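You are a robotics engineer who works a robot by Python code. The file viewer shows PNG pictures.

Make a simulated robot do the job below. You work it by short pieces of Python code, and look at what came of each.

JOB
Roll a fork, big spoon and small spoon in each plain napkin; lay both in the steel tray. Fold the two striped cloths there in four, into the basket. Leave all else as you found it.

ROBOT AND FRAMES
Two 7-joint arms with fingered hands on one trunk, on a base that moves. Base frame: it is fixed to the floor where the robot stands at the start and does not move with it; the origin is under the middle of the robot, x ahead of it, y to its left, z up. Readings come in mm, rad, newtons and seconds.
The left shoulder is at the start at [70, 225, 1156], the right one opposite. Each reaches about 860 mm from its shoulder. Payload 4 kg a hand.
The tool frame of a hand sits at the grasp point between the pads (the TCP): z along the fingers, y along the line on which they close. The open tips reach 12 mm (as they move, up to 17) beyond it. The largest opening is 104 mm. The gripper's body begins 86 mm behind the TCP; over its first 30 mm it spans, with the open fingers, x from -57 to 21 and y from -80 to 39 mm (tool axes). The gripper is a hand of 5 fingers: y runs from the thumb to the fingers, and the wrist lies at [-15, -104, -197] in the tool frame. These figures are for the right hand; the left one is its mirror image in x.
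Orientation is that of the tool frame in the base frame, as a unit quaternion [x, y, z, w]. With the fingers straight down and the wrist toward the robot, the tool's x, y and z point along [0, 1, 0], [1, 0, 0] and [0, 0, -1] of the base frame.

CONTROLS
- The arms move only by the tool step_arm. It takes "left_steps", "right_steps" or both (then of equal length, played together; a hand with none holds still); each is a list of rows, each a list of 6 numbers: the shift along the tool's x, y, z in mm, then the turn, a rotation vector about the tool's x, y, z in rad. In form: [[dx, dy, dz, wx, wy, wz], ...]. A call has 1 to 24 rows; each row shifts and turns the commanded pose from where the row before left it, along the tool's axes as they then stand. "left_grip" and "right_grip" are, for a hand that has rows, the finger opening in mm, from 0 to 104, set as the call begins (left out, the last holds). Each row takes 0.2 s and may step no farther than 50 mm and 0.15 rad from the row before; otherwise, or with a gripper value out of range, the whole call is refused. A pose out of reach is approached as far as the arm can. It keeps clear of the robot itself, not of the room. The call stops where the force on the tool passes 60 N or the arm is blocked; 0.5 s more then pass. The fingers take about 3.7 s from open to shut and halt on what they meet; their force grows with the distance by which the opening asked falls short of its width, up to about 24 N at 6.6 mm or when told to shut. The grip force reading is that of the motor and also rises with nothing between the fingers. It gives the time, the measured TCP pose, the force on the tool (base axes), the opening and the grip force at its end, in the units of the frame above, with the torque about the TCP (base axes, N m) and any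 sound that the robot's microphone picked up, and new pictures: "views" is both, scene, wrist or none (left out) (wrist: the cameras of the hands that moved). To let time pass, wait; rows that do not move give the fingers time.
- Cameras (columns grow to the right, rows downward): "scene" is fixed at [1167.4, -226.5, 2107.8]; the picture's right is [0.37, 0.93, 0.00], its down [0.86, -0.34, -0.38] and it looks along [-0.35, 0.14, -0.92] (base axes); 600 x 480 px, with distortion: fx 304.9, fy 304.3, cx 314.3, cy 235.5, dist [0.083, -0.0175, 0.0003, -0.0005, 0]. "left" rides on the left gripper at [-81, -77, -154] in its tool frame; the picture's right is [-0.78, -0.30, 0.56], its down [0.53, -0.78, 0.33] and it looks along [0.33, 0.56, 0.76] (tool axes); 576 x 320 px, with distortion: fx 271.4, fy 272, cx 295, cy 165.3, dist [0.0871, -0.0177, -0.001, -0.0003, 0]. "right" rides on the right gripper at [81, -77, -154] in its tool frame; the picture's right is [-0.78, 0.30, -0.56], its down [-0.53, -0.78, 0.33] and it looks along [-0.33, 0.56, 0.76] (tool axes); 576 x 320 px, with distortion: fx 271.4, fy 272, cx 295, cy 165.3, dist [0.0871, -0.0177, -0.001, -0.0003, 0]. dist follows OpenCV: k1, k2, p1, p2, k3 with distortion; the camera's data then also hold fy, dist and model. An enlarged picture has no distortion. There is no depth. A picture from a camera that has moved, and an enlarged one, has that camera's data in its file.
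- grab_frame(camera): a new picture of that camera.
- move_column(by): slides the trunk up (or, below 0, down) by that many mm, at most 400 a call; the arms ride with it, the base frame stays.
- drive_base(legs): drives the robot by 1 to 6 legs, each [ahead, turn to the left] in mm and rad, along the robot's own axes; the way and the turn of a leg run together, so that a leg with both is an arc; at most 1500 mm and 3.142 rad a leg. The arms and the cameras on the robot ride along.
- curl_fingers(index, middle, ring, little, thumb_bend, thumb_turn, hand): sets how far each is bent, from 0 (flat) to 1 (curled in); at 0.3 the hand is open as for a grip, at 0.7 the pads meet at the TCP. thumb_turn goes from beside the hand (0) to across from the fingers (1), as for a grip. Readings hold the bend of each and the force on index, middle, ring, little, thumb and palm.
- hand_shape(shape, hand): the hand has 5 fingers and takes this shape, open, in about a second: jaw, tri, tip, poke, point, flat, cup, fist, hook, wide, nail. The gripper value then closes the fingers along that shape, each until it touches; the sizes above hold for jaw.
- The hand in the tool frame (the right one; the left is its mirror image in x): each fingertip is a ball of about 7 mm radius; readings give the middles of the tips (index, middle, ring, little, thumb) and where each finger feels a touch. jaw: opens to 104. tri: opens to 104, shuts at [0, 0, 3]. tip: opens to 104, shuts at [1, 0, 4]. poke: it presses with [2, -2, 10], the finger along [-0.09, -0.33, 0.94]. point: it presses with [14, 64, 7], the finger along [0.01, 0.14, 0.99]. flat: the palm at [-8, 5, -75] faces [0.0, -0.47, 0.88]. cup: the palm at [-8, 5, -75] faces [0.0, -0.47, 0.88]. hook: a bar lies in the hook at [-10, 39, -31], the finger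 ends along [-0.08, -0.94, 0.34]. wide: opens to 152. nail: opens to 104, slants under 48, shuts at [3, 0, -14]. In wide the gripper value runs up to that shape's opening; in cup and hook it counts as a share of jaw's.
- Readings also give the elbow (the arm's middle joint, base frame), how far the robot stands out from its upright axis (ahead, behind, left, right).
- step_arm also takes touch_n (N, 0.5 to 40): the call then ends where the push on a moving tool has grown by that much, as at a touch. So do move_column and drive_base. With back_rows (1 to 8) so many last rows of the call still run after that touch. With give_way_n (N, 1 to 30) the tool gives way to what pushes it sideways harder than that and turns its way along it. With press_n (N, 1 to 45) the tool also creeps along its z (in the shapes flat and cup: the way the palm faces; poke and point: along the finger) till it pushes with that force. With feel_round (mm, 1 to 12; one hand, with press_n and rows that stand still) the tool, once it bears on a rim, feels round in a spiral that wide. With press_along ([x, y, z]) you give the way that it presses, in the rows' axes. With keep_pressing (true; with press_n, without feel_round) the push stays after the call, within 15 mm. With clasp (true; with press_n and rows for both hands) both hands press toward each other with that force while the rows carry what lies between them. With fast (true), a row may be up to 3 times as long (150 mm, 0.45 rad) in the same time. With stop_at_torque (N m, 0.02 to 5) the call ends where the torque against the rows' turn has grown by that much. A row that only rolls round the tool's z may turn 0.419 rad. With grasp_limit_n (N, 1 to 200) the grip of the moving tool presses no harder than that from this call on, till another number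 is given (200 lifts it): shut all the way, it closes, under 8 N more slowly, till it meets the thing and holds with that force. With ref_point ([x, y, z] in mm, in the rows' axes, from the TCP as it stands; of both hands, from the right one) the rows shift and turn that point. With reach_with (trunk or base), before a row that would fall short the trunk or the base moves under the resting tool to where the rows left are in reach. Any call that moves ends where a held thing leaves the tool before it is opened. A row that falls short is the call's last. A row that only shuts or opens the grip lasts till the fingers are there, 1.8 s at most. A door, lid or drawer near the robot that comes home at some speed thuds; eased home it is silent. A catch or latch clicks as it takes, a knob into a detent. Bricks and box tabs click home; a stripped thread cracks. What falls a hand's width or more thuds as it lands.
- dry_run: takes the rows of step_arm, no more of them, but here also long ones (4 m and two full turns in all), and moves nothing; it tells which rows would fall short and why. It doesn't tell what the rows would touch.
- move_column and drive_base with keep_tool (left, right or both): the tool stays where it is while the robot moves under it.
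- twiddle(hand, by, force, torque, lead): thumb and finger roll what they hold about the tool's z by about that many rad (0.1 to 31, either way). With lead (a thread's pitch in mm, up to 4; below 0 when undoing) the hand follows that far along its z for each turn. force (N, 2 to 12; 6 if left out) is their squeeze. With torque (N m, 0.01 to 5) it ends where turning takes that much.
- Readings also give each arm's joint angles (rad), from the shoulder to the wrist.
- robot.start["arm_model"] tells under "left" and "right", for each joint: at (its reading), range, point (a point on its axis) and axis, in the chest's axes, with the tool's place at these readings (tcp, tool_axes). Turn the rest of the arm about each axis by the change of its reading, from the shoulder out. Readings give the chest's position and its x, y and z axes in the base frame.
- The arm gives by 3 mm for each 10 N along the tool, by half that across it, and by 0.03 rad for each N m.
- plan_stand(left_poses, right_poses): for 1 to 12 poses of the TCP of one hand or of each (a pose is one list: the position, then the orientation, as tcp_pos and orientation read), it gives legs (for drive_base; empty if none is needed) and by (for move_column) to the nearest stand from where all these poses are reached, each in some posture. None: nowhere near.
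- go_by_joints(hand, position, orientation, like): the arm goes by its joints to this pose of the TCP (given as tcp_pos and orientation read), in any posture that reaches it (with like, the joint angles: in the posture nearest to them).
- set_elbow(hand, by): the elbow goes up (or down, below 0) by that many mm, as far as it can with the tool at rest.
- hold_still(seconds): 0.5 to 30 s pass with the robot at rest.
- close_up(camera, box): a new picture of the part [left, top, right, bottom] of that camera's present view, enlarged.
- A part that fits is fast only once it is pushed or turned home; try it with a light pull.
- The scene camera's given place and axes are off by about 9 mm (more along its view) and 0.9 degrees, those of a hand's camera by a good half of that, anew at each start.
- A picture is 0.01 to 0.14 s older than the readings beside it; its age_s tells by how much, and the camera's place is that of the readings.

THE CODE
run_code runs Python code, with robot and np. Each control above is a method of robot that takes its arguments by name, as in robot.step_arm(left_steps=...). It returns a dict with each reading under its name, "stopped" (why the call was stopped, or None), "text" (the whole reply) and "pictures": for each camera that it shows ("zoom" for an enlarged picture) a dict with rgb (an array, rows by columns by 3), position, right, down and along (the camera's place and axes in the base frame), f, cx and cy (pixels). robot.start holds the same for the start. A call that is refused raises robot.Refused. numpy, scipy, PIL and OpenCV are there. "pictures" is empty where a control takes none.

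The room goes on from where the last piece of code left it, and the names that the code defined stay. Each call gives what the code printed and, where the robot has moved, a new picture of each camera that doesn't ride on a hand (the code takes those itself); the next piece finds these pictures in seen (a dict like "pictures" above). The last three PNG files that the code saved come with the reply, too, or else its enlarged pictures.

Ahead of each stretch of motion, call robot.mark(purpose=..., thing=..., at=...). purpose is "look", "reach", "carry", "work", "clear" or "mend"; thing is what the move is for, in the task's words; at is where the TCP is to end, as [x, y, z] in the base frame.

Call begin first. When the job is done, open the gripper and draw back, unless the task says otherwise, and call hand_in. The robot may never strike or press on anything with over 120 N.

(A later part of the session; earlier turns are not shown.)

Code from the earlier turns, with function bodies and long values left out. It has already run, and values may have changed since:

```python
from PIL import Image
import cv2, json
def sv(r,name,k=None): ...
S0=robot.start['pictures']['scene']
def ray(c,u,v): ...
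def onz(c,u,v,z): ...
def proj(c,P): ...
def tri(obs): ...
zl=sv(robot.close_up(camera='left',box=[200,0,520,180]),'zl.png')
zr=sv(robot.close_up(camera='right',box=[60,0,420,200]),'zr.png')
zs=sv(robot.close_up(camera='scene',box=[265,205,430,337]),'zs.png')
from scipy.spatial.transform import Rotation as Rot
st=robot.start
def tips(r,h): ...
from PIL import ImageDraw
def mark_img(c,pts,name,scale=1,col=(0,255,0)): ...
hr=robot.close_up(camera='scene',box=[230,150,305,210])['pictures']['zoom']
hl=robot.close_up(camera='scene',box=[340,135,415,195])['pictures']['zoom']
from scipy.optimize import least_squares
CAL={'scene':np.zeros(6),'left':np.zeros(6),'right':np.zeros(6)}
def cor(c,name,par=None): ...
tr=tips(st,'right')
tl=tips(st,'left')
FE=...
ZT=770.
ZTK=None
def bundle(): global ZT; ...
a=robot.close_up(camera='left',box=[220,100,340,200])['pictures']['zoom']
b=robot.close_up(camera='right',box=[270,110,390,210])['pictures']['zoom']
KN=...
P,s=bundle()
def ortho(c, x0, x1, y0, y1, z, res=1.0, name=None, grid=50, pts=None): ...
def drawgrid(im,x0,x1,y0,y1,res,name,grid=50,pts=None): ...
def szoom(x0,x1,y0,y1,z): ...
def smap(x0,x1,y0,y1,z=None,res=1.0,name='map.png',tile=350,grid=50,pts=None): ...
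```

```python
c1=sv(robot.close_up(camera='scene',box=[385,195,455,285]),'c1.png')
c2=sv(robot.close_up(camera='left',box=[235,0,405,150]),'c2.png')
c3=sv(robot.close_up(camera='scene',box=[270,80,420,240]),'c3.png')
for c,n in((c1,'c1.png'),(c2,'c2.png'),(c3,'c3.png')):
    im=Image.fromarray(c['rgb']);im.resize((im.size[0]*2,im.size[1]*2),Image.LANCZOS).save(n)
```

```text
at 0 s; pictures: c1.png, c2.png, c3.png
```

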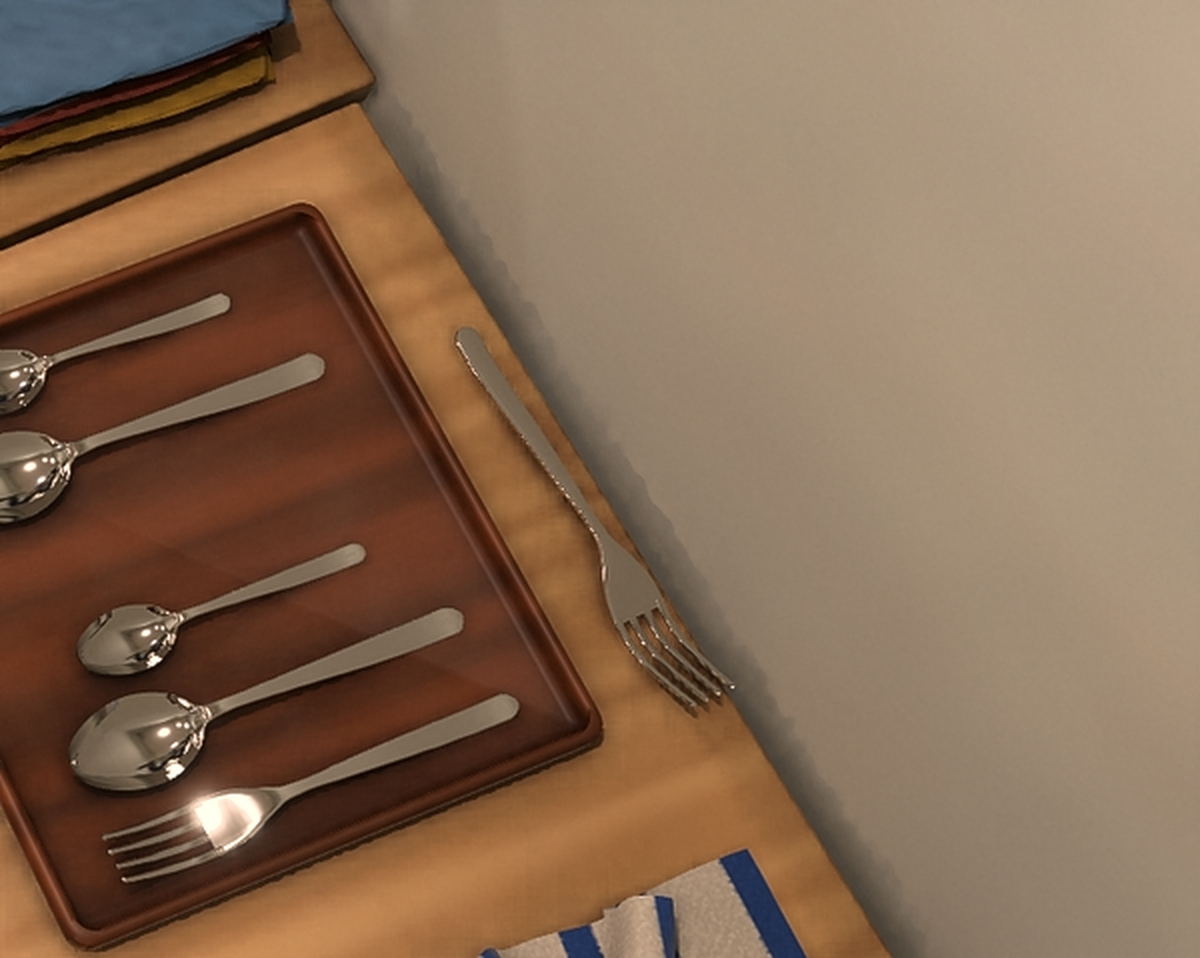

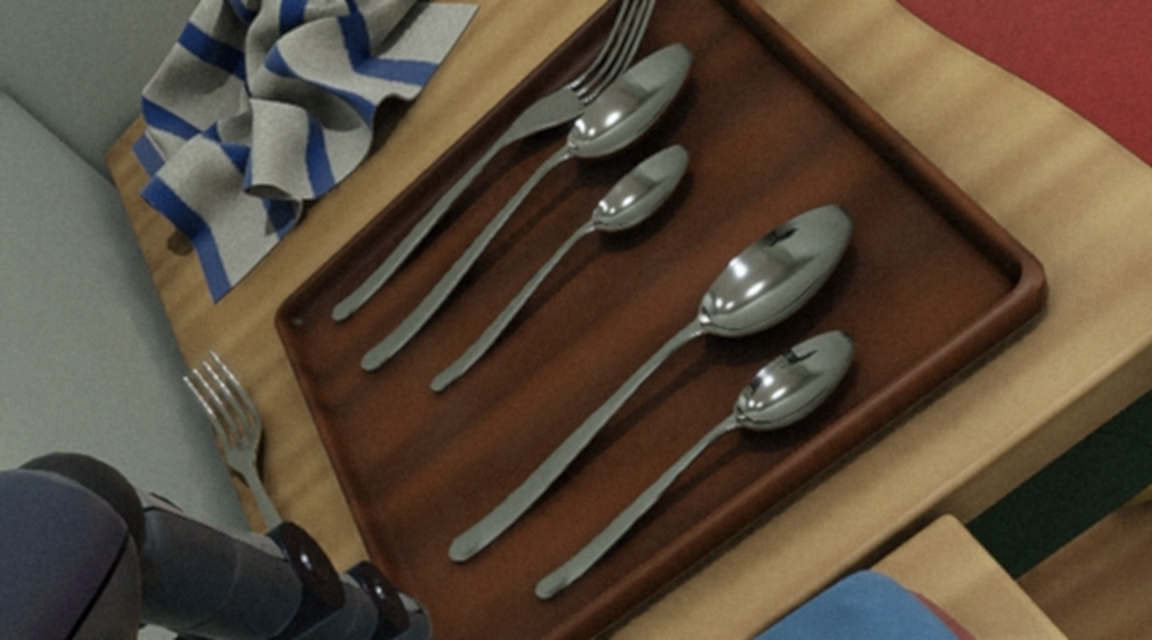

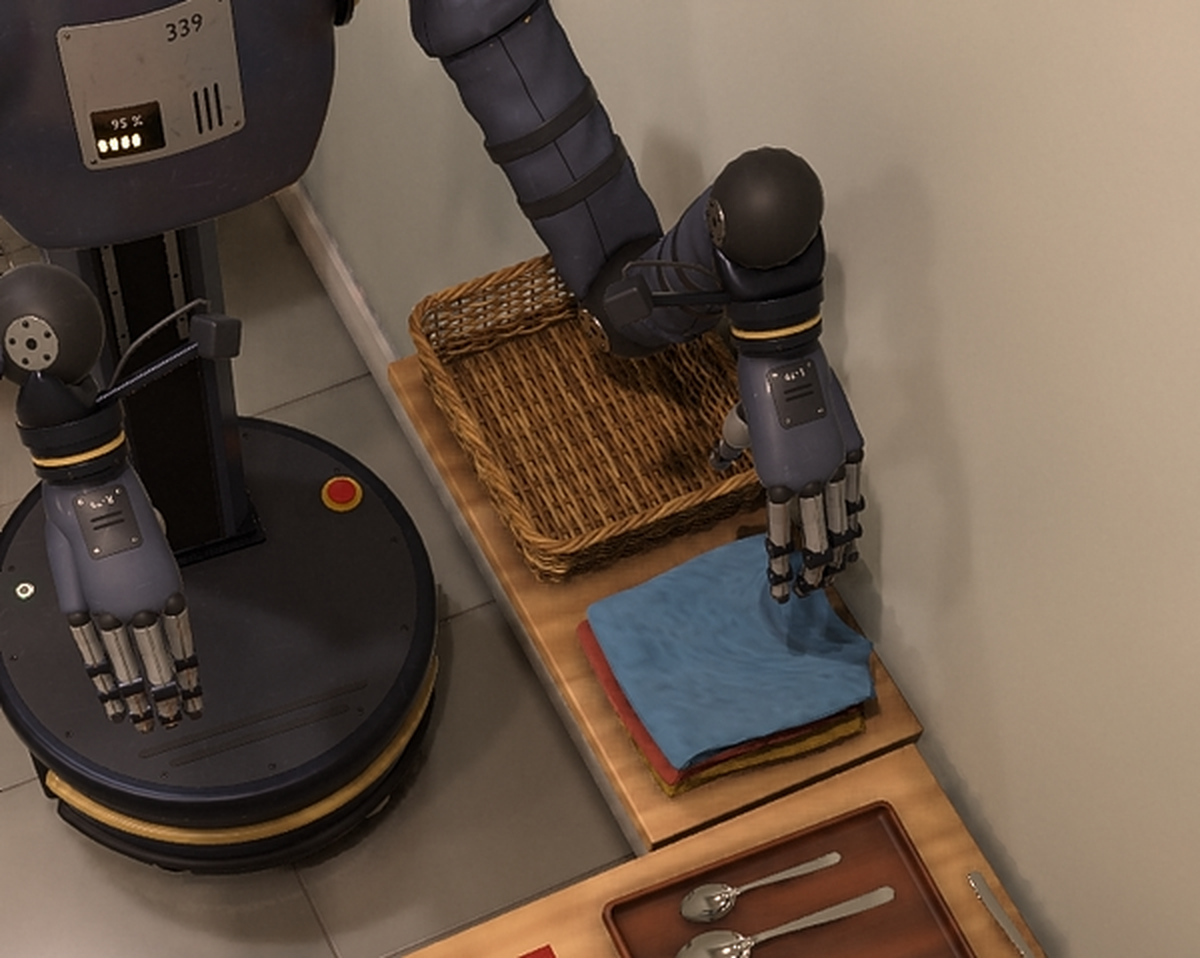

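```python
C1,C2,C3=cor(c1,'scene'),cor(c2,'left'),cor(c3,'scene')
h=lambda u:(u+.5)/2-.5
print('skirting floor',[onz(C3,h(u),h(v),0).round() for u,v in [(277,205),(385,378)]])
print('skirting top z=80',[onz(C3,h(u),h(v),80).round() for u,v in [(300,185),(392,350)]])
print('shelf corner',tri([(C3,h(648),h(838)),(C2,h(948),h(515))]))
print('counter left edge',[onz(C1,h(u),h(v),ZT).round() for u,v in [(360,103),(580,465),(735,705),(888,955)]])
print('shelf far-left',onz(C1,h(373),h(78),ZT).round())
print('wall fork tine L',tri([(C1,h(734),h(688)),(C2,h(185),h(378))]))
print('wall fork tine R',tri([(C1,h(694),h(709)),(C2,h(216),h(353))]))
print('wall fork neck',tri([(C1,h(603),h(540)),(C2,h(250),h(474))]))
print('wall fork end',onz(C1,h(463),h(328),ZT+2))
print('big1 neck',tri([(C1,h(78),h(448)),(C2,h(697),h(327))]))
print('small1 neck',tri([(C1,h(52),h(360)),(C2,h(735),h(421))]))
print('small2 neck',tri([(C1,h(184),h(616)),(C2,h(592),h(225))]))
print('big2 neck',tri([(C1,h(212),h(712)),(C2,h(567),h(152))]))
print('fork neck',tri([(C1,h(285),h(794)),(C2,h(502),h(141))]))
print('big2 tip',tri([(C1,h(70),h(760)),(C2,h(688),h(44))]))
print('small2 tip',tri([(C1,h(78),h(652)),(C2,h(683),h(146))]))
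print('ends',[tri([(C1,h(a_),h(b_)),(C2,h(c_),h(d_))])[0].round(1) for a_,b_,c_,d_ in [(230,300,539,595),(325,364,451,558),(366,551,432,390),(464,619,364,367),(519,705,334,318)]])
print('tray rim corner',tri([(C1,h(600),h(725)),(C2,h(277),h(315))]))
print('corner wall', onz(cor(S0,'scene'),1178/2.5,806/2.5,ZT))
```

```text
skirting floor [array([-767.,  342.,    0.]), array([-423.,  382.,    0.])]
skirting top z=80 [array([-717.,  363.,   80.]), array([-403.,  384.,   80.])]
shelf corner (array([657.184, 197.314, 785.042]), [2.0128861317325746, 2.0128861317323956])
counter left edge [array([652., 433., 781.]), array([847., 443., 781.]), array([968., 453., 781.]), array([1086.,  460.,  781.])]
shelf far-left [643. 444. 781.]
wall fork tine L (array([964.496, 446.932, 800.483]), [0.24948602045408425, 0.24948602045398463])
wall fork tine R (array([966.475, 427.027, 798.183]), [0.28687788027715844, 0.2868778802772833])
wall fork neck (array([883.929, 431.704, 791.19 ]), [0.6856734643074115, 0.6856734643070408])
wall fork end [770.829 424.049 783.441]
big1 neck (array([769.696, 229.625, 804.321]), [1.0970540590022924, 1.0970540590022795])
small1 neck (array([726.856, 237.128, 800.975]), [1.4943461971888725, 1.4943461971890597])
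small2 neck (array([854.176, 240.824, 800.537]), [1.215314958053144, 1.2153149580531617])
big2 neck (array([897.312, 232.838, 803.053]), [1.0227652937328324, 1.0227652937327756])
fork neck (array([939.434, 250.63 , 797.872]), [1.732262247109775, 1.732262247109885])
big2 tip (array([896.109, 169.737, 804.501]), [0.8496161697150246, 0.8496161697150479])
small2 tip (array([853.634, 193.974, 801.26 ]), [1.121384139502064, 1.1213841395022939])
ends [array([724.1, 329.3, 788.9]), array([766.5, 356. , 788. ]), array([852. , 333.6, 788.1]), array([894.6, 359.1, 787.9]), array([937.2, 363.4, 788.2])]
tray rim corner (array([958.438, 387.768, 796.202]), [0.20972123075704852, 0.2097212307570882])
corner wall [1254.359  468.159  781.441]
at 0 s; pictures: none, as the robot has not moved
```

```python
AM=robot.start['arm_model']
def fk(hand,q):
    m=AM[hand];R=np.eye(3);t=np.zeros(3);pts=[]
    for i in range(7):
        p=np.array(m['point'][i]);a=np.array(m['axis'][i]);a=a/np.linalg.norm(a)
        pts.append(R@p+t)
        Ri=Rot.from_rotvec(a*(q[i]-m['at'][i])).as_matrix()
        t=R@(p-Ri@p)+t;R=R@Ri
    return R@np.array(m['tcp'])+t,R@np.array(m['tool_axes']).T,np.array(pts)
def ik(hand,P,Rm,base,q0=None):
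    # base=(x,y,heading,chest z)
    Rc=Rot.from_euler('z',base[2]).as_matrix();c=np.array([base[0],base[1],base[3]])
    p=Rc.T@(np.array(P)-c);Rt=Rc.T@Rm
    rg=np.array(AM[hand]['range']);best=None
    seeds=[q0] if q0 is not None else [[.6,.4,0,1.5,.3,-1.2,0],[1.,.7,-.8,1.6,.8,-1.2,1.],[.3,1.,-1.,1.8,1.2,-1.,.5]]
    for s in seeds:
        s=np.clip(s,rg[:,0]+.06,rg[:,1]-.06)
        def f(q):
            a,b,_=fk(hand,q);return np.r_[a-p,Rot.from_matrix(b@Rt.T).as_rotvec()*300,(q-s)*.5]
        r=least_squares(f,s,bounds=(rg[:,0]+.05,rg[:,1]-.05))
        e=np.linalg.norm(r.fun[:6])
        if best is None or e<best[0]-.5: best=(e,r.x)
    return round(best[0],1),best[1].round(2),(Rc@fk(hand,best[1])[2][3]+c).round()
R0m=np.array([[0,1,0],[1,0,0],[0,0,-1.]]).T
def ori(yaw=0,back=0,side=0):
    # yaw (deg, about base z); back: wrist leans to the thumb side (deg); side: turn about the closing line
    return Rot.from_euler('z',yaw,degrees=True).as_matrix()@Rot.from_euler('x',side,degrees=True).as_matrix()@Rot.from_euler('y',-back,degrees=True).as_matrix()@R0m
print(ori(0,20)@np.array([0,0,1.]), ori(0,0,20)@np.array([0,0,1.]))
B=(375,-230,0.063,1216)
for n,hd,P,o in [('fork','left',(938,268,797),ori()),('small1','left',(726,255,797),ori()),('wallfork','left',(865,430,792),ori(93,25)),
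  ('red place','left',(925,-60,800),ori()),('beige place','left',(950,-425,810),ori()),
  ('red farL','left',(1005,50,790),ori(-45)),('red farR','right',(1010,-150,790),ori(45)),
  ('red nearL','left',(725,50,790),ori(-45)),('red nearR','right',(730,-150,790),ori(45)),
  ('beige farL','left',(1025,-320,790),ori(-45)),('beige farR','right',(1035,-520,790),ori(45)),
  ('tray L','left',(1200,-70,810),ori(10,25)),('tray R','right',(1130,-80,810),ori(10,25))]:
    print(n,ik(hd,P,o,B))
# handle height profile of big spoon 1 from the left camera
def onplane(c,u,v,p0,n):
    o,d=ray(c,u,v);return o+d*((np.array(p0)-o)@n)/(d@n)
p0=np.array([769.7,229.6,804]);p1=np.array([766.5,356,788]);n=np.cross(p1-p0,[0,0,1.])
print([onplane(C2,h(u),h(v),p0,n).round(1) for u,v in [(697,327),(668,349),(640,379),(600,421),(540,484),(490,531),(455,555)]])
```

```text
[ 0.342  0.    -0.94 ] [ 0.     0.342 -0.94 ]
fork (np.float64(0.0), array([ 0.38,  0.52,  0.14,  1.26,  0.64, -1.13, -0.37]), array([545., 173., 959.]))
small1 (np.float64(0.0), array([-0.28,  0.38,  0.61,  1.92,  0.77, -1.28, -0.46]), array([355., 129., 922.]))
wallfork (np.float64(0.0), array([ 0.44,  0.47, -0.02,  1.04, -0.65, -1.35,  1.5 ]), array([565., 158., 959.]))
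red place (np.float64(0.0), array([ 0.27,  0.09, -0.3 ,  1.71,  0.01, -1.32,  0.26]), array([534.,  30., 904.]))
beige place (np.float64(17.8), array([ 1.07, -0.35, -1.57,  0.85,  0.46, -1.16,  1.36]), array([ 704., -116., 1071.]))
red farL (np.float64(0.0), array([ 0.65,  0.26, -0.1 ,  1.03,  0.78, -1.28, -0.95]), array([634.,  95., 974.]))
red farR (np.float64(0.0), array([ 0.67, -0.15, -0.41,  1.  ,  0.34, -1.06, -0.33]), array([ 672., -379.,  974.]))
red nearL (np.float64(0.0), array([-0.3 ,  0.59,  0.06,  2.1 ,  0.96, -1.22, -0.64]), array([357., 179., 949.]))
red nearR (np.float64(0.0), array([ 0.03,  0.09, -0.8 ,  2.01,  0.02, -1.32,  0.11]), array([ 482., -463.,  887.]))
beige farL (np.float64(0.0), array([ 0.86, -0.35, -0.38,  0.59,  0.34, -0.9 , -0.45]), array([ 683., -106., 1030.]))
beige farR (np.float64(0.0), array([ 0.64,  0.36,  0.01,  0.99,  0.81, -1.27, -0.98]), array([ 665., -555.,  980.]))
tray L (np.float64(14.8), array([ 1.08, -0.15, -0.61,  0.13, -0.66, -0.33,  1.31]), array([ 728.,  -43., 1079.]))
tray R (np.float64(13.1), array([ 1.08, -0.35, -1.56,  0.22, -0.  , -0.47,  1.51]), array([ 718., -301., 1075.]))
[array([769.7, 228.6, 803.7]), array([769.4, 241.1, 804.2]), array([769.1, 255.3, 801. ]), array([768.5, 276.1, 796.7]), array([767.7, 309.2, 789.8]), array([767. , 336.8, 786.3]), array([766.6, 353.9, 787.9])]
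at 0 s; pictures: none, as the robot has not moved
```

```python
from scipy.optimize import brentq
last=dict(robot.start)
def upd(r,show=True,hands=('left','right')):
    last.update({k:v for k,v in r.items() if k not in('pictures',)})
    if show:
        print('t',r.get('clock'),'stopped:',r.get('stopped'))
        for hd in hands:
            if hd+'_tcp_pos' in r:
                print(' ',hd,r[hd+'_tcp_pos'],'F',r.get(hd+'_force'),'w',r.get(hd+'_width'),'gf',r.get(hd+'_gripper_force'),'ff',r.get(hd+'_finger forces'),'elb',r.get(hd+'_elbow'))
    return r
Rr=170;dx,dy=393,264
al=brentq(lambda a:(dx-2*Rr*np.sin(a))*np.sin(a)-(dy-2*Rr*(1-np.cos(a)))*np.cos(a),.5,1.15)
s_=(dx-2*Rr*np.sin(al))/np.cos(al);print(al,s_)
robot.mark(purpose='reach',thing='cutlery and napkins',at=[918,46,1039])
r=upd(robot.move_column(by=60))
r=upd(robot.drive_base(legs=[[Rr*al,-al],[s_,0],[Rr*al,al]]))
print(r['text'])
L1=sv(robot.grab_frame(camera='left'),'l.png');R1=sv(robot.grab_frame(camera='right'),'r.png')
```

```text
0.8238267635108465 211.24630174277524
t 1.3 stopped: None
  left [529.0, 306.0, 1038.6] F [-0.2, -1.2, -1.9] w 103.6 gf 0.0 ff [0.0, 0.0, 0.1, 0.0, 0.0, 0.0] elb [262.0, 338.0, 972.0]
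  right [492.7, -128.6, 1072.1] F [0.4, 0.6, -1.2] w 103.6 gf 0.1 ff [0.1, 0.1, 0.0, 0.0, 0.0, 0.0] elb [325.0, -430.0, 1168.0]
t 7.4 stopped: None
  left [919.4, 49.2, 1039.6] F [1.4, -0.2, -0.4] w 103.6 gf 0.0 ff [0.0, 0.0, 0.0, 0.0, 0.0, 0.1] elb [653.0, 78.0, 972.0]
  right [889.1, -386.2, 1073.0] F [0.6, -0.1, 0.4] w 103.6 gf 0.0 ff [0.1, 0.0, 0.0, 0.0, 0.0, 0.1] elb [726.0, -689.0, 1168.0]
clock: 7.4
left_tcp_pos: [919.4, 49.2, 1039.6]
left_orientation: [0.702, 0.713, 0.001, 0.001]
left_force: [1.4, -0.2, -0.4]
left_torque: [0.13, 0.13, 0.08]
left_width: 103.6
left_gripper_force: 0.0
left_shape: jaw
left_bend: [0.3, 0.3, 0.3, 0.3, 0.3, 0.97]
left_finger forces: [0.0, 0.0, 0.0, 0.0, 0.0, 0.1]
left_fingertips: [[-6.6, 58.1, 3.4], [11.5, 59.5, 3.7], [27.4, 60.8, 0.2], [43.2, 56.3, -19.5], [0.1, -58.9, 2.6]]
left_joint angles: [0.602, 0.344, 0.094, 2.047, 0.384, -2.005, 0.086]
left_elbow: [653.0, 78.0, 972.0]
right_tcp_pos: [889.1, -386.2, 1073.0]
right_orientation: [0.703, 0.711, 0.0, 0.0]
right_force: [0.6, -0.1, 0.4]
right_torque: [0.02, 0.35, 0.14]
right_width: 103.6
right_gripper_force: 0.0
right_shape: jaw
right_bend: [0.3, 0.3, 0.3, 0.3, 0.3, 0.97]
right_finger forces: [0.1, 0.0, 0.0, 0.0, 0.0, 0.1]
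right_fingertips: [[5.9, 58.4, 2.7], [-11.0, 59.4, 4.2], [-28.0, 59.5, 0.2], [-43.5, 56.7, -19.2], [-0.1, -59.2, 2.1]]
right_joint angles: [1.353, 0.724, -1.131, 2.178, 0.953, -1.749, 1.253]
right_elbow: [726.0, -689.0, 1168.0]
trunk travel left (down, up): [-711.0, 229.0]
robot x, y, heading: [392.2, -265.2, 0.015]
stands out: [600.0, 270.0, 400.0, 500.0]
chest position: [395.0, -264.5, 1215.8]
chest axes: [[0.9999, 0.0141, 0.0005], [-0.0141, 0.9999, 0.0005], [-0.0005, -0.0005, 1.0]]
at 7 s; pictures: scene, l.png, r.png
```

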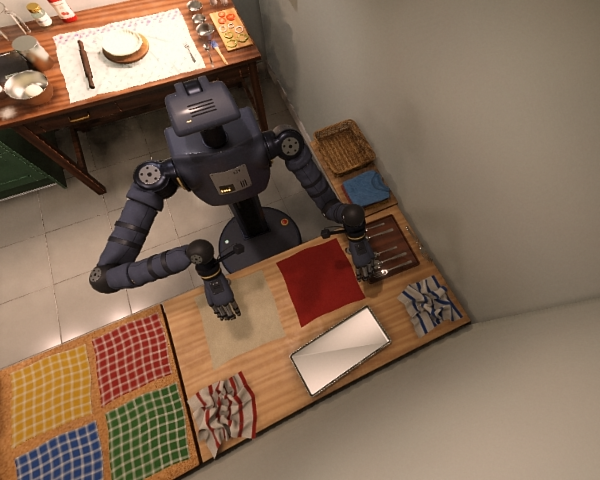

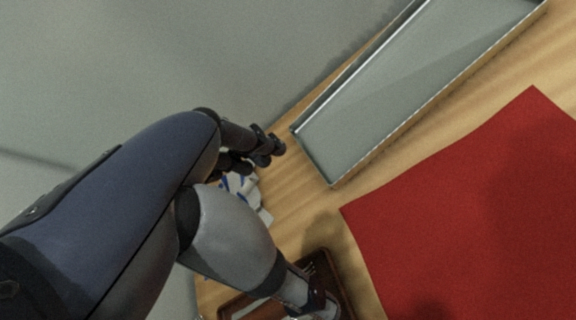

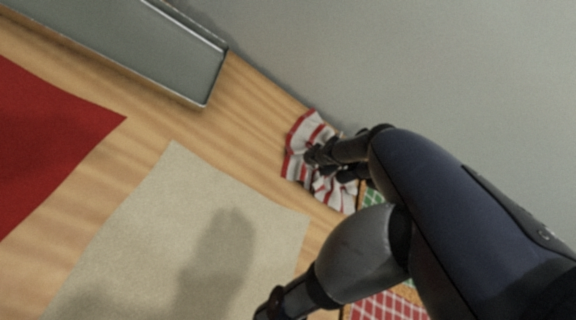

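```python
def big(c,name,s=2):
    im=Image.fromarray(c['rgb']);im.resize((im.size[0]*s,im.size[1]*s),Image.LANCZOS).save(name)
def zoom(cam,box): return robot.close_up(camera=cam,box=[float(b) for b in box])['pictures']['zoom']
zl2=zoom('left',[280,60,568,220]);zr2=zoom('right',[90,60,378,220])
zs2=zoom('scene',[190,230,400,400])
tr2=tips(last,'right');tl2=tips(last,'left')
big(zl2,'a.png');big(zr2,'b.png');mark_img(cor(zs2,'scene'),np.r_[tr2,tl2],'c.png',2)
```

```text
at 7 s; pictures: a.png, b.png, c.png
```

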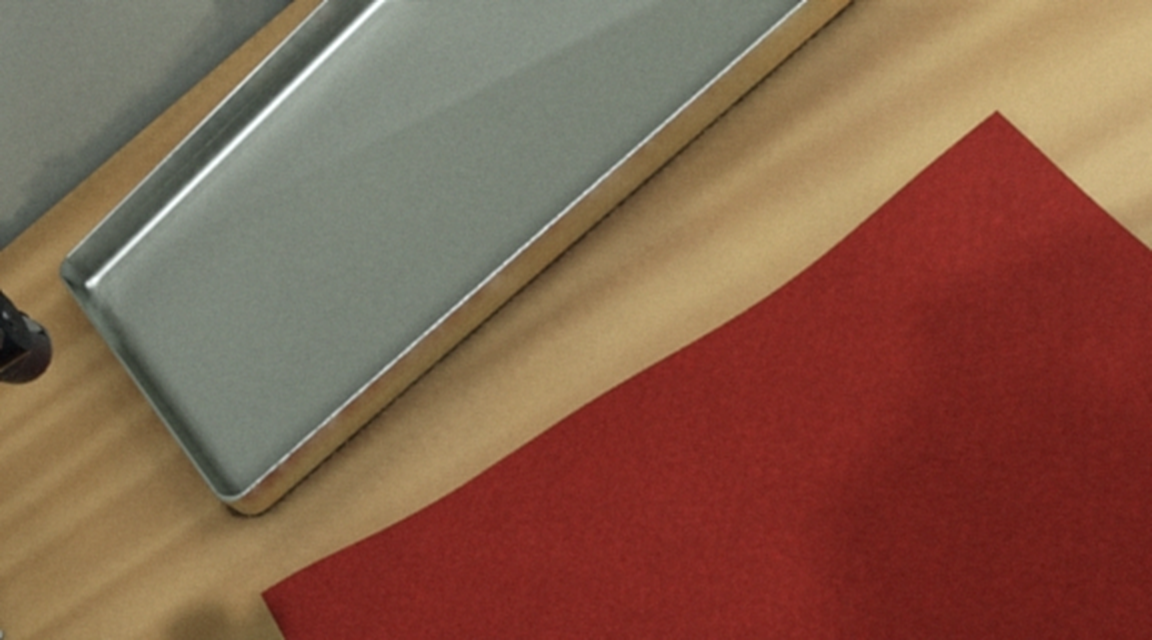

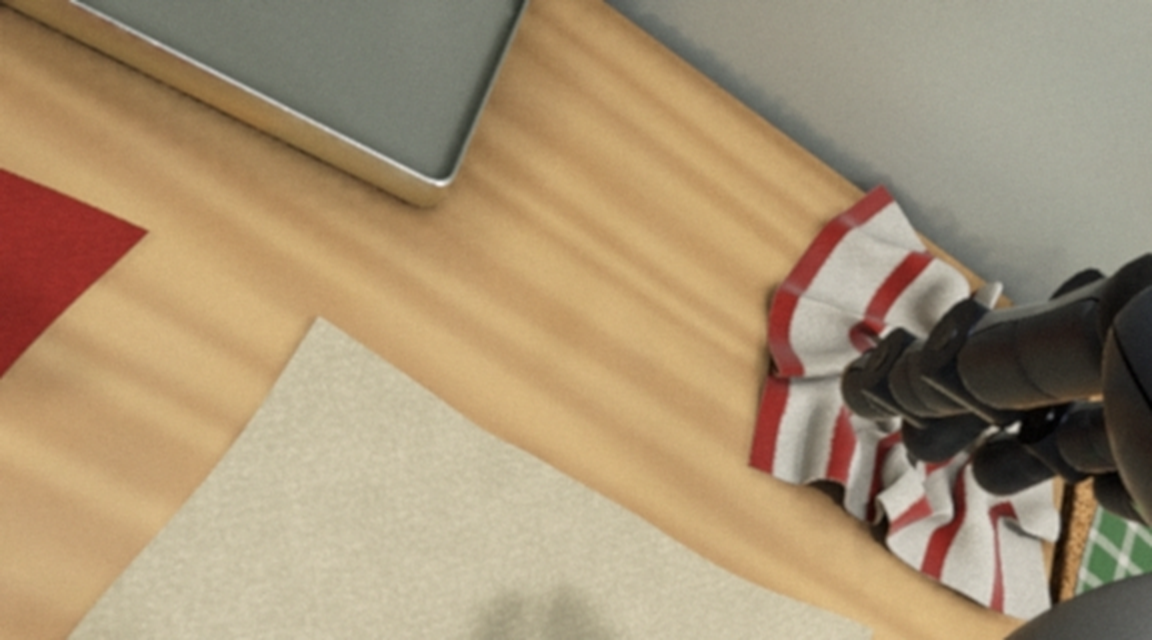

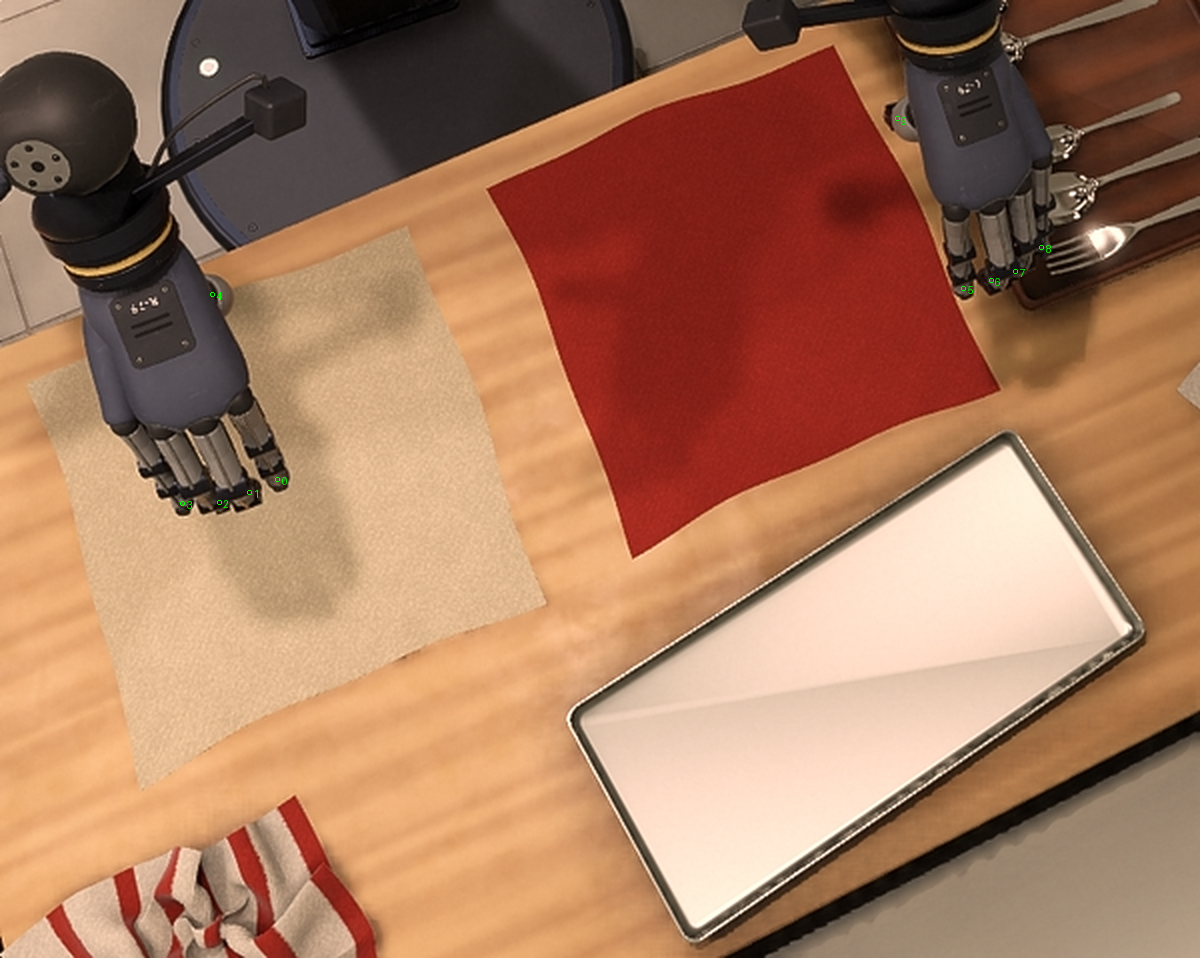

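```python
FE[2][0].extend([('left',zl2,h(997),h(110)),('right',zr2,h(149),h(231)),('scene',zs2,h(633),h(558))])
FE[3][0].extend([('right',zr2,h(319),h(316)),('scene',zs2,h(546),h(603))])
FE.append(([('left',zl2,h(261),h(594)),('scene',zs2,h(1000),h(389)),('scene',zs,367.5,339)],1))
FE.append(([('right',zr2,h(749),h(465)),('scene',zs2,h(296),h(796))],None))
FE.append(([('right',zr2,h(445),h(183)),('scene',zs2,h(568),h(716))],None))
FE.append(([('left',zl2,h(232),h(498)),('scene',zs2,h(1011),h(432))],None))
FE.append(([('left',zl2,h(62),h(268)),('scene',zs2,h(1144),h(635))],None))
KN+=[('scene',zs2,h(277),h(479),tr2[0],2),('scene',zs2,h(181),h(504),tr2[3],2),('scene',zs2,h(962),h(287),tl2[0],2)]
P,s=bundle();print(P.round(1))
def pose(hd): return np.array(last[hd+'_tcp_pos'],float),Rot.from_quat(last[hd+'_orientation']).as_matrix()
from scipy.spatial.transform import Slerp
from scipy.interpolate import CubicSpline, PchipInterpolator
def dense(p0,R0,wps,blend=30):
    # wps: list of (pos,R or None); corners rounded; returns dense positions, rotations, cumulated cost (mm)
    Ps=[np.array(p0,float)]+[np.array(w[0],float) for w in wps];Rs=[R0]
    for w in wps: Rs.append(Rs[-1] if w[1] is None else w[1])
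    seg=[max(np.linalg.norm(Ps[i+1]-Ps[i]),Rot.from_matrix(Rs[i].T@Rs[i+1]).magnitude()*335,1e-3) for i in range(len(wps))]
    u=np.r_[0,np.cumsum(seg)];uu=np.linspace(0,u[-1],max(20,int(u[-1])))
    Pa=np.array(Ps);pos=np.stack([np.interp(uu,u,Pa[:,k]) for k in range(3)],1)
    for i in range(1,len(wps)):
        b=min(blend,seg[i-1]/2,seg[i]/2)
        if b<1: continue
        A_=Pa[i]+(Pa[i-1]-Pa[i])*b/seg[i-1];B_=Pa[i]+(Pa[i+1]-Pa[i])*b/seg[i]
        m=np.abs(uu-u[i])<b;t=((uu[m]-u[i]+b)/(2*b))[:,None]
        pos[m]=(1-t)**2*A_+2*t*(1-t)*Pa[i]+t**2*B_
    return uu,pos,Slerp(u,Rot.from_matrix(np.array(Rs)))
def sample(D,n,ease=True):
    uu,pos,sl=D;t=np.arange(1,n+1)/n
    if ease and n>=3:
        a=min(.3,2.0/n);v=1/(1-a)
        t=np.where(t<a,v*t*t/(2*a),np.where(t>1-a,1-v*(1-t)**2/(2*a),v*(t-a/2)))
    s=np.clip(t*uu[-1],0,uu[-1])
    return np.stack([np.interp(s,uu,pos[:,k]) for k in range(3)],1),sl(s).as_matrix()
def torows(p0,R0,Ps,Rs):
    rows=[];p,R=np.array(p0,float),R0
    for q,S in zip(Ps,Rs):
        rows.append([float(x) for x in np.r_[R.T@(q-p),Rot.from_matrix(R.T@S).as_rotvec()]]);p,R=q,S
    return rows
def plan(left=None,right=None,step=45,blend=30,ease=True,nmin=1):
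    D={hd:dense(*pose(hd),w,blend) for hd,w in (('left',left),('right',right)) if w is not None}
    n=max(nmin,int(np.ceil(max(d[0][-1] for d in D.values())/step)))
    while True:
        out={hd:torows(*pose(hd),*sample(d,n,ease)) for hd,d in D.items()}
        A=np.concatenate([np.array(v) for v in out.values()])
        if np.linalg.norm(A[:,:3],axis=1).max()<=min(step,49.5)+1e-6 and np.linalg.norm(A[:,3:],axis=1).max()<=.148: return out
        n+=1
def dry(left=None,right=None,**k):
    rows=plan(left,right,**k);n=len(list(rows.values())[0])
    if n>24:
        D={hd:dense(*pose(hd),w,k.get('blend',30)) for hd,w in (('left',left),('right',right)) if w is not None}
        rows={hd:torows(*pose(hd),*sample(d,24,False)) for hd,d in D.items()}
    r=robot.dry_run(**{hd+'_steps':v for hd,v in rows.items()});print(n,'rows;',r['text']);return r
def go(left=None,right=None,lg=None,rg=None,step=45,blend=30,ease=True,nmin=1,still=0,show=True,**kw):
    rows=plan(left,right,step,blend,ease,nmin)
    for hd in rows: rows[hd]+= [[0.]*6]*still
    n=len(list(rows.values())[0])
    for i in range(0,n,24):
        a={hd+'_steps':v[i:i+24] for hd,v in rows.items()}
        if i==0 and lg is not None: a['left_grip']=lg
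        if i==0 and rg is not None: a['right_grip']=rg
        r=upd(robot.step_arm(**a,**kw),show and i+24>=n,tuple(rows))
        if r['stopped']:
            if i+24<n or not show: print('STOP',r['stopped'])
            break
    return r
Z6=[0.]*6
C1,C2=cor(c1,'scene'),cor(c2,'left')
CUT={}
for n,o in dict(small1=[(52,360,735,421),(230,300,539,595)],big1=[(78,448,697,327),(325,364,451,558)],small2=[(184,616,592,225),(366,551,432,390)],big2=[(212,712,567,152),(464,619,364,367)],fork=[(285,794,502,141),(519,705,334,318)]).items():
    CUT[n]=[tri([(C1,h(a_),h(b_)),(C2,h(c_),h(d_))])[0] for a_,b_,c_,d_ in o];print(n,CUT[n])
dry(left=[((938,272,900),ori())],right=[((800,-680,1000),ori(20))])
```

```text
cost 14.453166454713498 n 121 ZT 781.3056683513723 +- 2.0261534419289506
scene [-0.002  0.011 -0.025] [ 5.6 -4.7  9. ]
left [0.002 0.006 0.009] [ 1.3  0.9 -0.4]
right [ 0.005 -0.001 -0.003] [-2.7 -4.7 -3.7]
[[ 713.    89.2  782. ]
 [ 731.2 -211.1  782.4]
 [1033.2 -199.7  782.1]
 [1041.  -268.5  782.7]
 [ 724.6  329.7  786.9]
 [ 766.5  355.8  785.7]
 [ 852.6  333.   787.2]
 [ 894.1  359.3  788. ]
 [ 937.5  364.2  787.8]
 [1015.2  101.7  782.3]
 [1099.  -469.5  782.9]
 [1117.5 -276.7  805.8]
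 [1048.5   89.6  804.2]
 [1210.2  121.3  803. ]]
small1 [array([726.802, 237.276, 800.238]), array([724.06 , 329.485, 788.446])]
big1 [array([769.672, 229.745, 803.647]), array([766.526, 356.223, 787.685])]
small2 [array([854.212, 240.929, 799.972]), array([852.063, 333.728, 787.777])]
big2 [array([897.368, 232.924, 802.501]), array([894.624, 359.201, 787.702])]
fork [array([939.527, 250.716, 797.391]), array([937.333, 363.462, 788.064])]
10 rows; every row is in reach
left fingertips at the last pose, as now bent (base frame): [[996.0, 266.0, 896.0], [997.0, 283.0, 895.0], [998.0, 300.0, 899.0], [995.0, 315.0, 918.0], [879.0, 272.0, 897.0]]
right fingertips at the last pose, as now bent (base frame): [[853.0, -654.0, 997.0], [860.0, -670.0, 996.0], [866.0, -686.0, 1000.0], [869.0, -700.0, 1019.0], [745.0, -700.0, 998.0]]
at 7 s; pictures: scene
```

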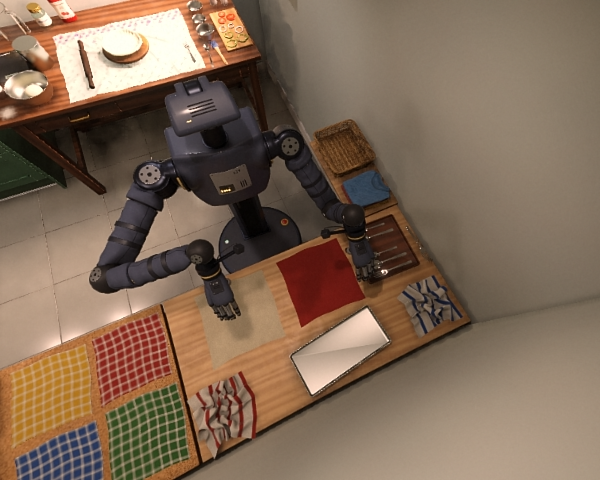

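```python
robot.mark(purpose='reach',thing='fork',at=[939,268,800])
upd(robot.hand_shape(shape='tri',hand='left'),False)
r=go(left=[((939,268,880),ori(1.2)),((939,268,835),None)],right=[((800,-690,1000),ori(15))],lg=22,step=35)
print(last['left_fingertips'],last['left_bend'],last['left_joint angles'])
def look(cam,name,box=None,pts=None,s=2):
    c=robot.grab_frame(camera=cam)['pictures'][cam] if box is None else zoom(cam,box)
    if pts is None: big(c,name,s)
    else: mark_img(cor(c,cam),pts,name,s)
    return c
La=look('left','a.png',pts=np.r_[tips(last,'left'),CUT['fork'],CUT['big2']])
Sa=look('scene','b.png',[350,205,440,290],pts=np.r_[tips(last,'left'),CUT['fork']])
```

```text
t 11.3 stopped: None
  left [939.4, 267.5, 835.0] F [-0.5, -1.2, -0.3] w 20.5 gf 0.0 ff [0.1, 0.0, 0.1, 0.0, 0.0, 0.0] elb [560.0, 151.0, 963.0]
  right [800.7, -690.6, 999.6] F [0.6, 1.2, -1.2] w 103.6 gf 0.1 ff [0.0, 0.0, 0.1, 0.0, 0.0, 0.0] elb [410.0, -810.0, 1263.0]
[[-9.3, 17.4, 4.0], [7.1, 18.5, 3.9], [24.7, -7.0, -54.9], [37.1, -8.0, -62.2], [0.7, -19.6, 2.9]] [0.61, 0.62, 0.95, 0.96, 0.62, 1.0] [0.309, 0.586, 0.321, 1.36, 0.679, -1.253, -0.394]
at 11 s; pictures: scene, a.png, b.png
```

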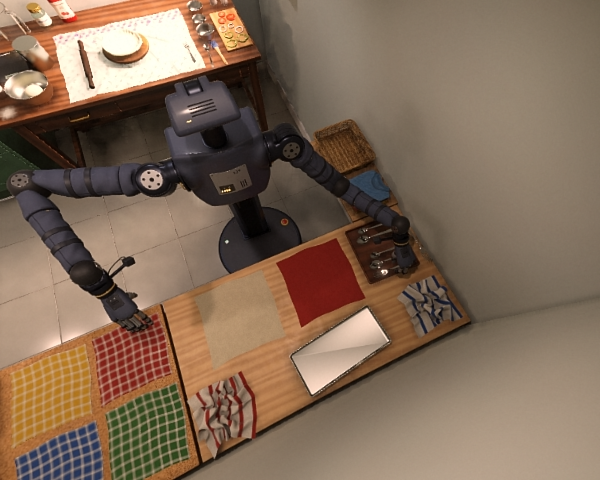

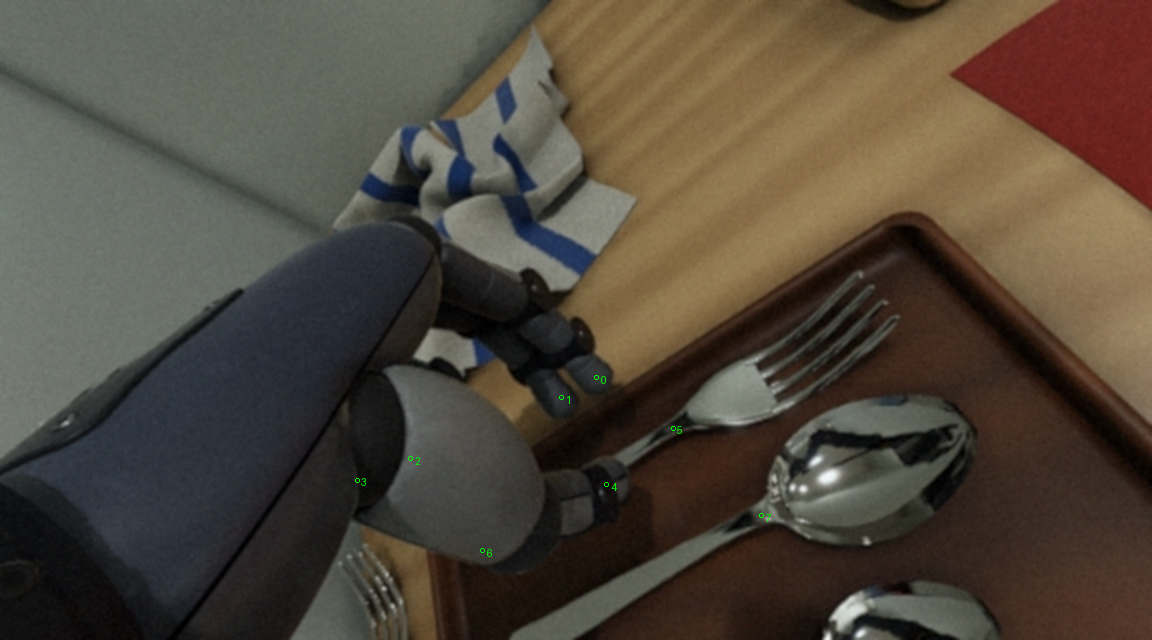

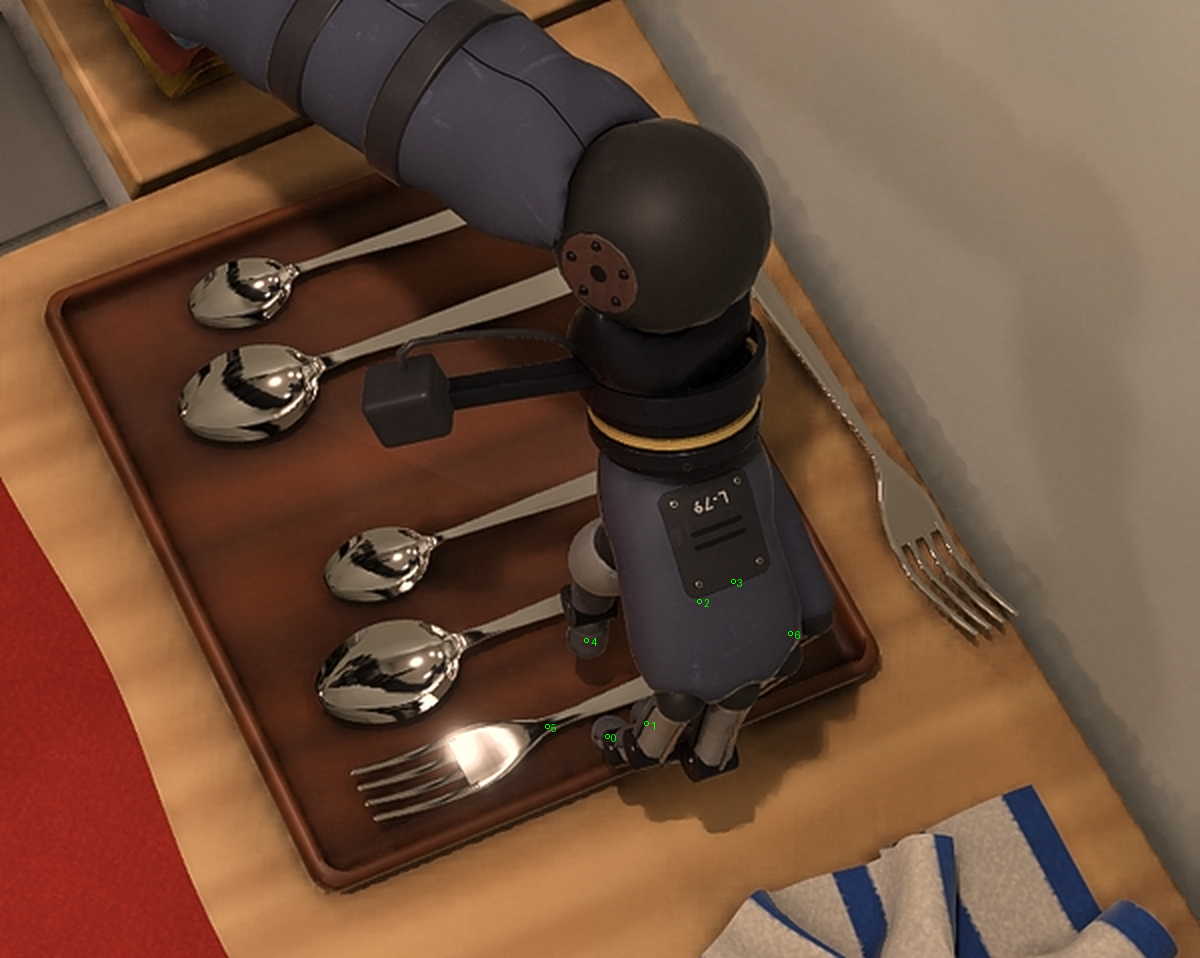

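```python
r=go(left=[((938.5,268,798.5),ori(1.2))],lg=15,step=12,touch_n=7)
print(last['left_fingertips'])
def grip(lg=None,rg=None,n=2,**kw):
    a={}
    if lg is not None: a.update(left_steps=[Z6]*n,left_grip=lg)
    if rg is not None: a.update(right_steps=[Z6]*n,right_grip=rg)
    return upd(robot.step_arm(**a,**kw),True,[k for k,v in(('left',lg),('right',rg)) if v is not None])
La=look('left','a.png',[220,100,480,280],pts=np.r_[tips(last,'left'),CUT['fork']])
if not r['stopped']:
    r=grip(lg=0,n=2,grasp_limit_n=10);print(r['text'])
    Lb=look('left','b.png',[220,100,480,280],pts=np.r_[tips(last,'left'),CUT['fork']])
```

```text
t 13.3 stopped: None
  left [938.5, 267.7, 800.6] F [-0.7, -0.6, 2.6] w 15.4 gf 0.0 ff [0.0, 3.3, 0.1, 0.0, 0.1, 0.0] elb [557.0, 144.0, 957.0]
[[-7.1, 14.9, 3.3], [8.8, 12.6, 2.9], [24.7, -7.0, -54.9], [35.7, -7.8, -61.1], [-0.4, -16.0, 3.2]]
t 14.8 stopped: None
  left [938.3, 267.4, 799.4] F [0.1, -1.8, 1.3] w 3.1 gf 9.8 ff [4.3, 3.9, 0.0, 0.1, 8.9, 0.0] elb [557.0, 144.0, 957.0]
clock: 14.8
left_tcp_pos: [938.3, 267.4, 799.4]
left_orientation: [0.699, 0.715, 0.001, 0.001]
left_force: [0.1, -1.8, 1.3]
left_mean force: [-0.05, -1.27, 1.07]
left_torque: [0.21, -0.04, 0.15]
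left_width: 3.1
left_gripper_force: 9.8
left_shape: tri
left_bend: [0.69, 0.7, 0.99, 1.0, 0.68, 1.0]
left_finger forces: [4.3, 3.9, 0.0, 0.1, 8.9, 0.0]
left_fingertips: [[-8.0, 7.6, 3.8], [9.1, 8.0, 3.4], [24.8, -7.8, -61.4], [35.0, -7.8, -67.1], [0.5, -9.2, 3.2]]
left_touch: [[-8.0, 3.6, 3.7], [9.6, 2.9, 6.6], -, -, [-0.1, -4.3, 5.1]]
left_joint angles: [0.29, 0.56, 0.314, 1.288, 0.679, -1.166, -0.442]
left_elbow: [557.0, 144.0, 957.0]
right_tcp_pos: [800.6, -690.4, 999.7]
right_orientation: [0.609, 0.793, 0.002, 0.0]
right_force: [1.9, 1.3, -1.4]
right_mean force: [1.82, 1.37, -1.4]
right_torque: [-0.11, 0.17, 0.15]
right_width: 103.6
right_gripper_force: 0.0
right_shape: jaw
right_bend: [0.3, 0.3, 0.3, 0.3, 0.3, 0.97]
right_finger forces: [0.0, 0.1, 0.0, 0.0, 0.0, 0.0]
right_fingertips: [[5.9, 58.4, 2.7], [-11.0, 59.4, 4.2], [-28.0, 59.5, 0.2], [-43.5, 56.7, -19.2], [-0.1, -59.2, 2.1]]
right_joint angles: [1.025, 1.868, -1.206, 2.154, 1.553, -0.705, 0.096]
right_elbow: [410.0, -810.0, 1263.0]
left joints allow a turn about the tool's z of: [1.047, -2.443]
trunk travel left (down, up): [-711.0, 229.0]
robot x, y, heading: [392.2, -265.2, 0.015]
stands out: [600.0, 270.0, 590.0, 610.0]
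chest position: [395.5, -264.1, 1216.0]
chest axes: [[0.9999, 0.0142, 0.0001], [-0.0142, 0.9999, 0.0002], [-0.0001, -0.0002, 1.0]]
at 15 s; pictures: scene, a.png, b.png
```

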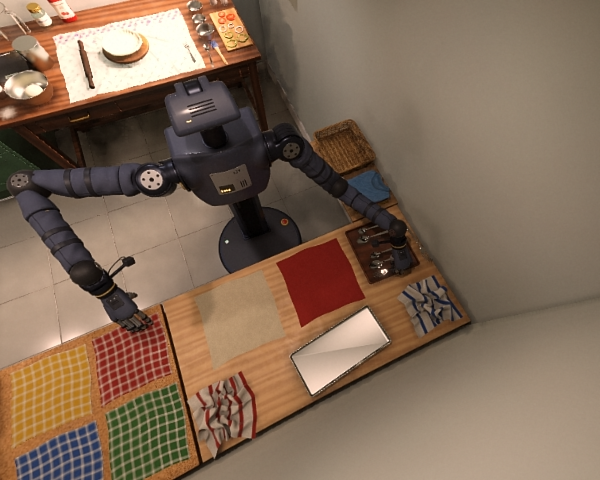

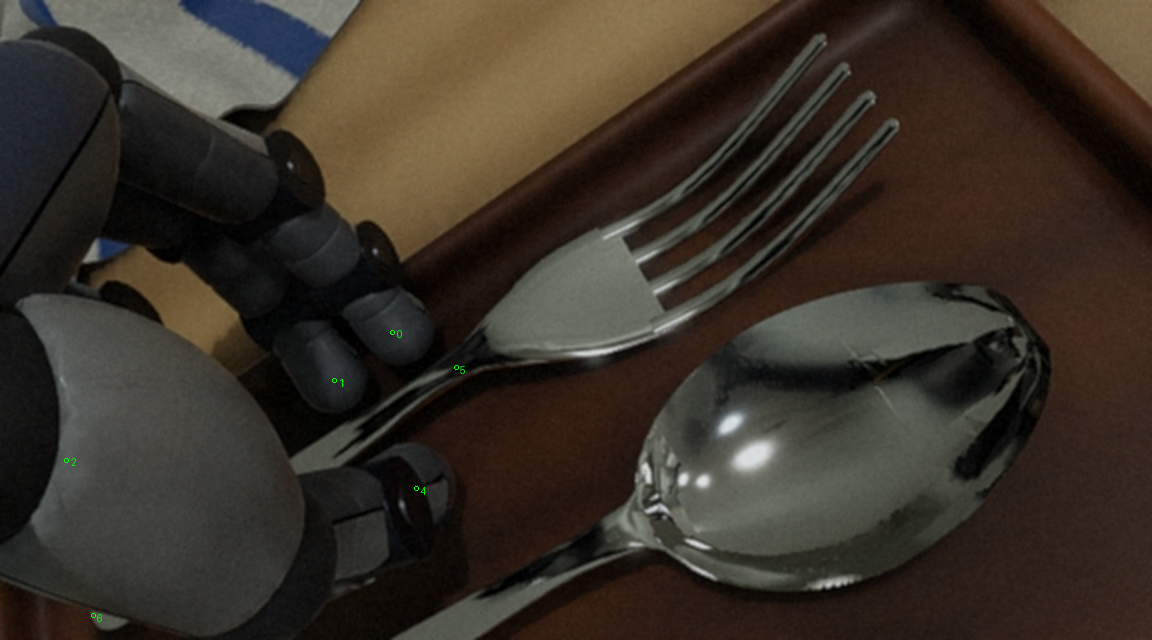

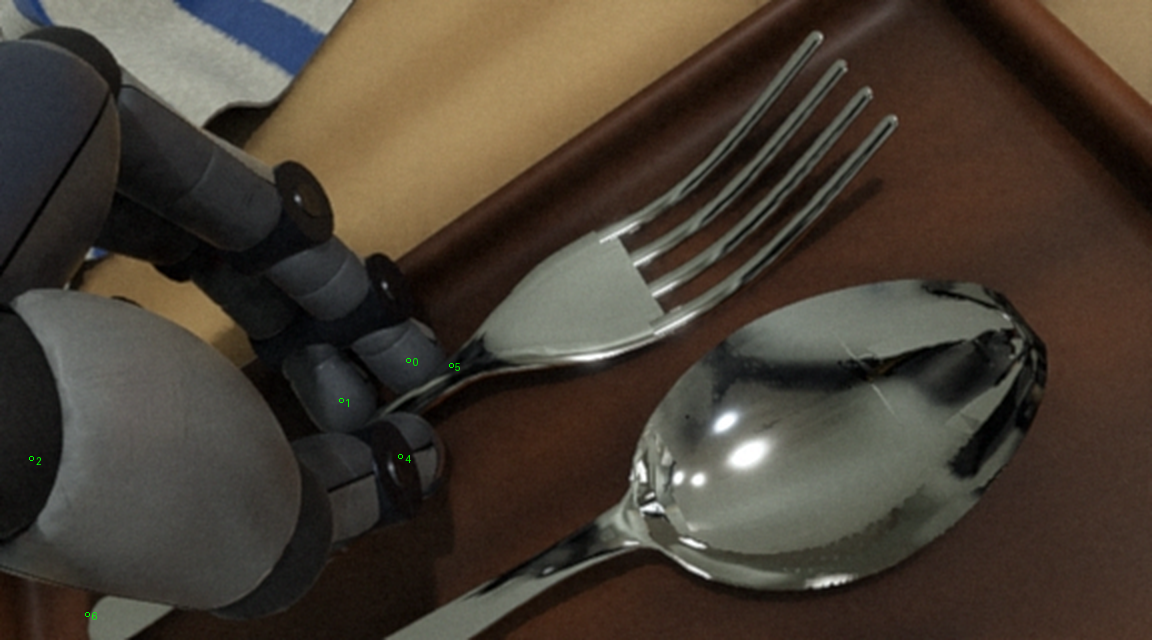

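```python
robot.mark(purpose='carry',thing='fork',at=[920,-52,797])
r=go(left=[((938,267,860),None),((920,-52,860),ori(2.5)),((920,-52,815),None)],step=35,blend=35)
print(last['left_touch'],last['left_fingertips'])
La=look('left','a.png',[220,60,576,300],pts=tips(last,'left'))
Sa=look('scene','b.png',[270,225,385,330])
```

```text
t 15.8 stopped: stopped in row 3 (left hand): the held thing left the tool; the commanded pose is now the measured one
  left [937.2, 259.2, 849.1] F [0.7, 0.3, -0.9] w 0.0 gf 2.1 ff [0.0, 0.0, 0.1, 0.0, 0.0, 0.0] elb [560.0, 149.0, 962.0]
[[-8.0, 3.6, 3.7], [9.6, 2.9, 6.6], None, None, [-0.1, -4.3, 5.1]] [[-9.5, 3.5, 4.1], [8.7, 4.9, 4.4], [24.9, -7.4, -57.1], [37.0, -8.0, -62.8], [0.4, -6.3, 2.4]]
at 16 s; pictures: scene, a.png, b.png
```

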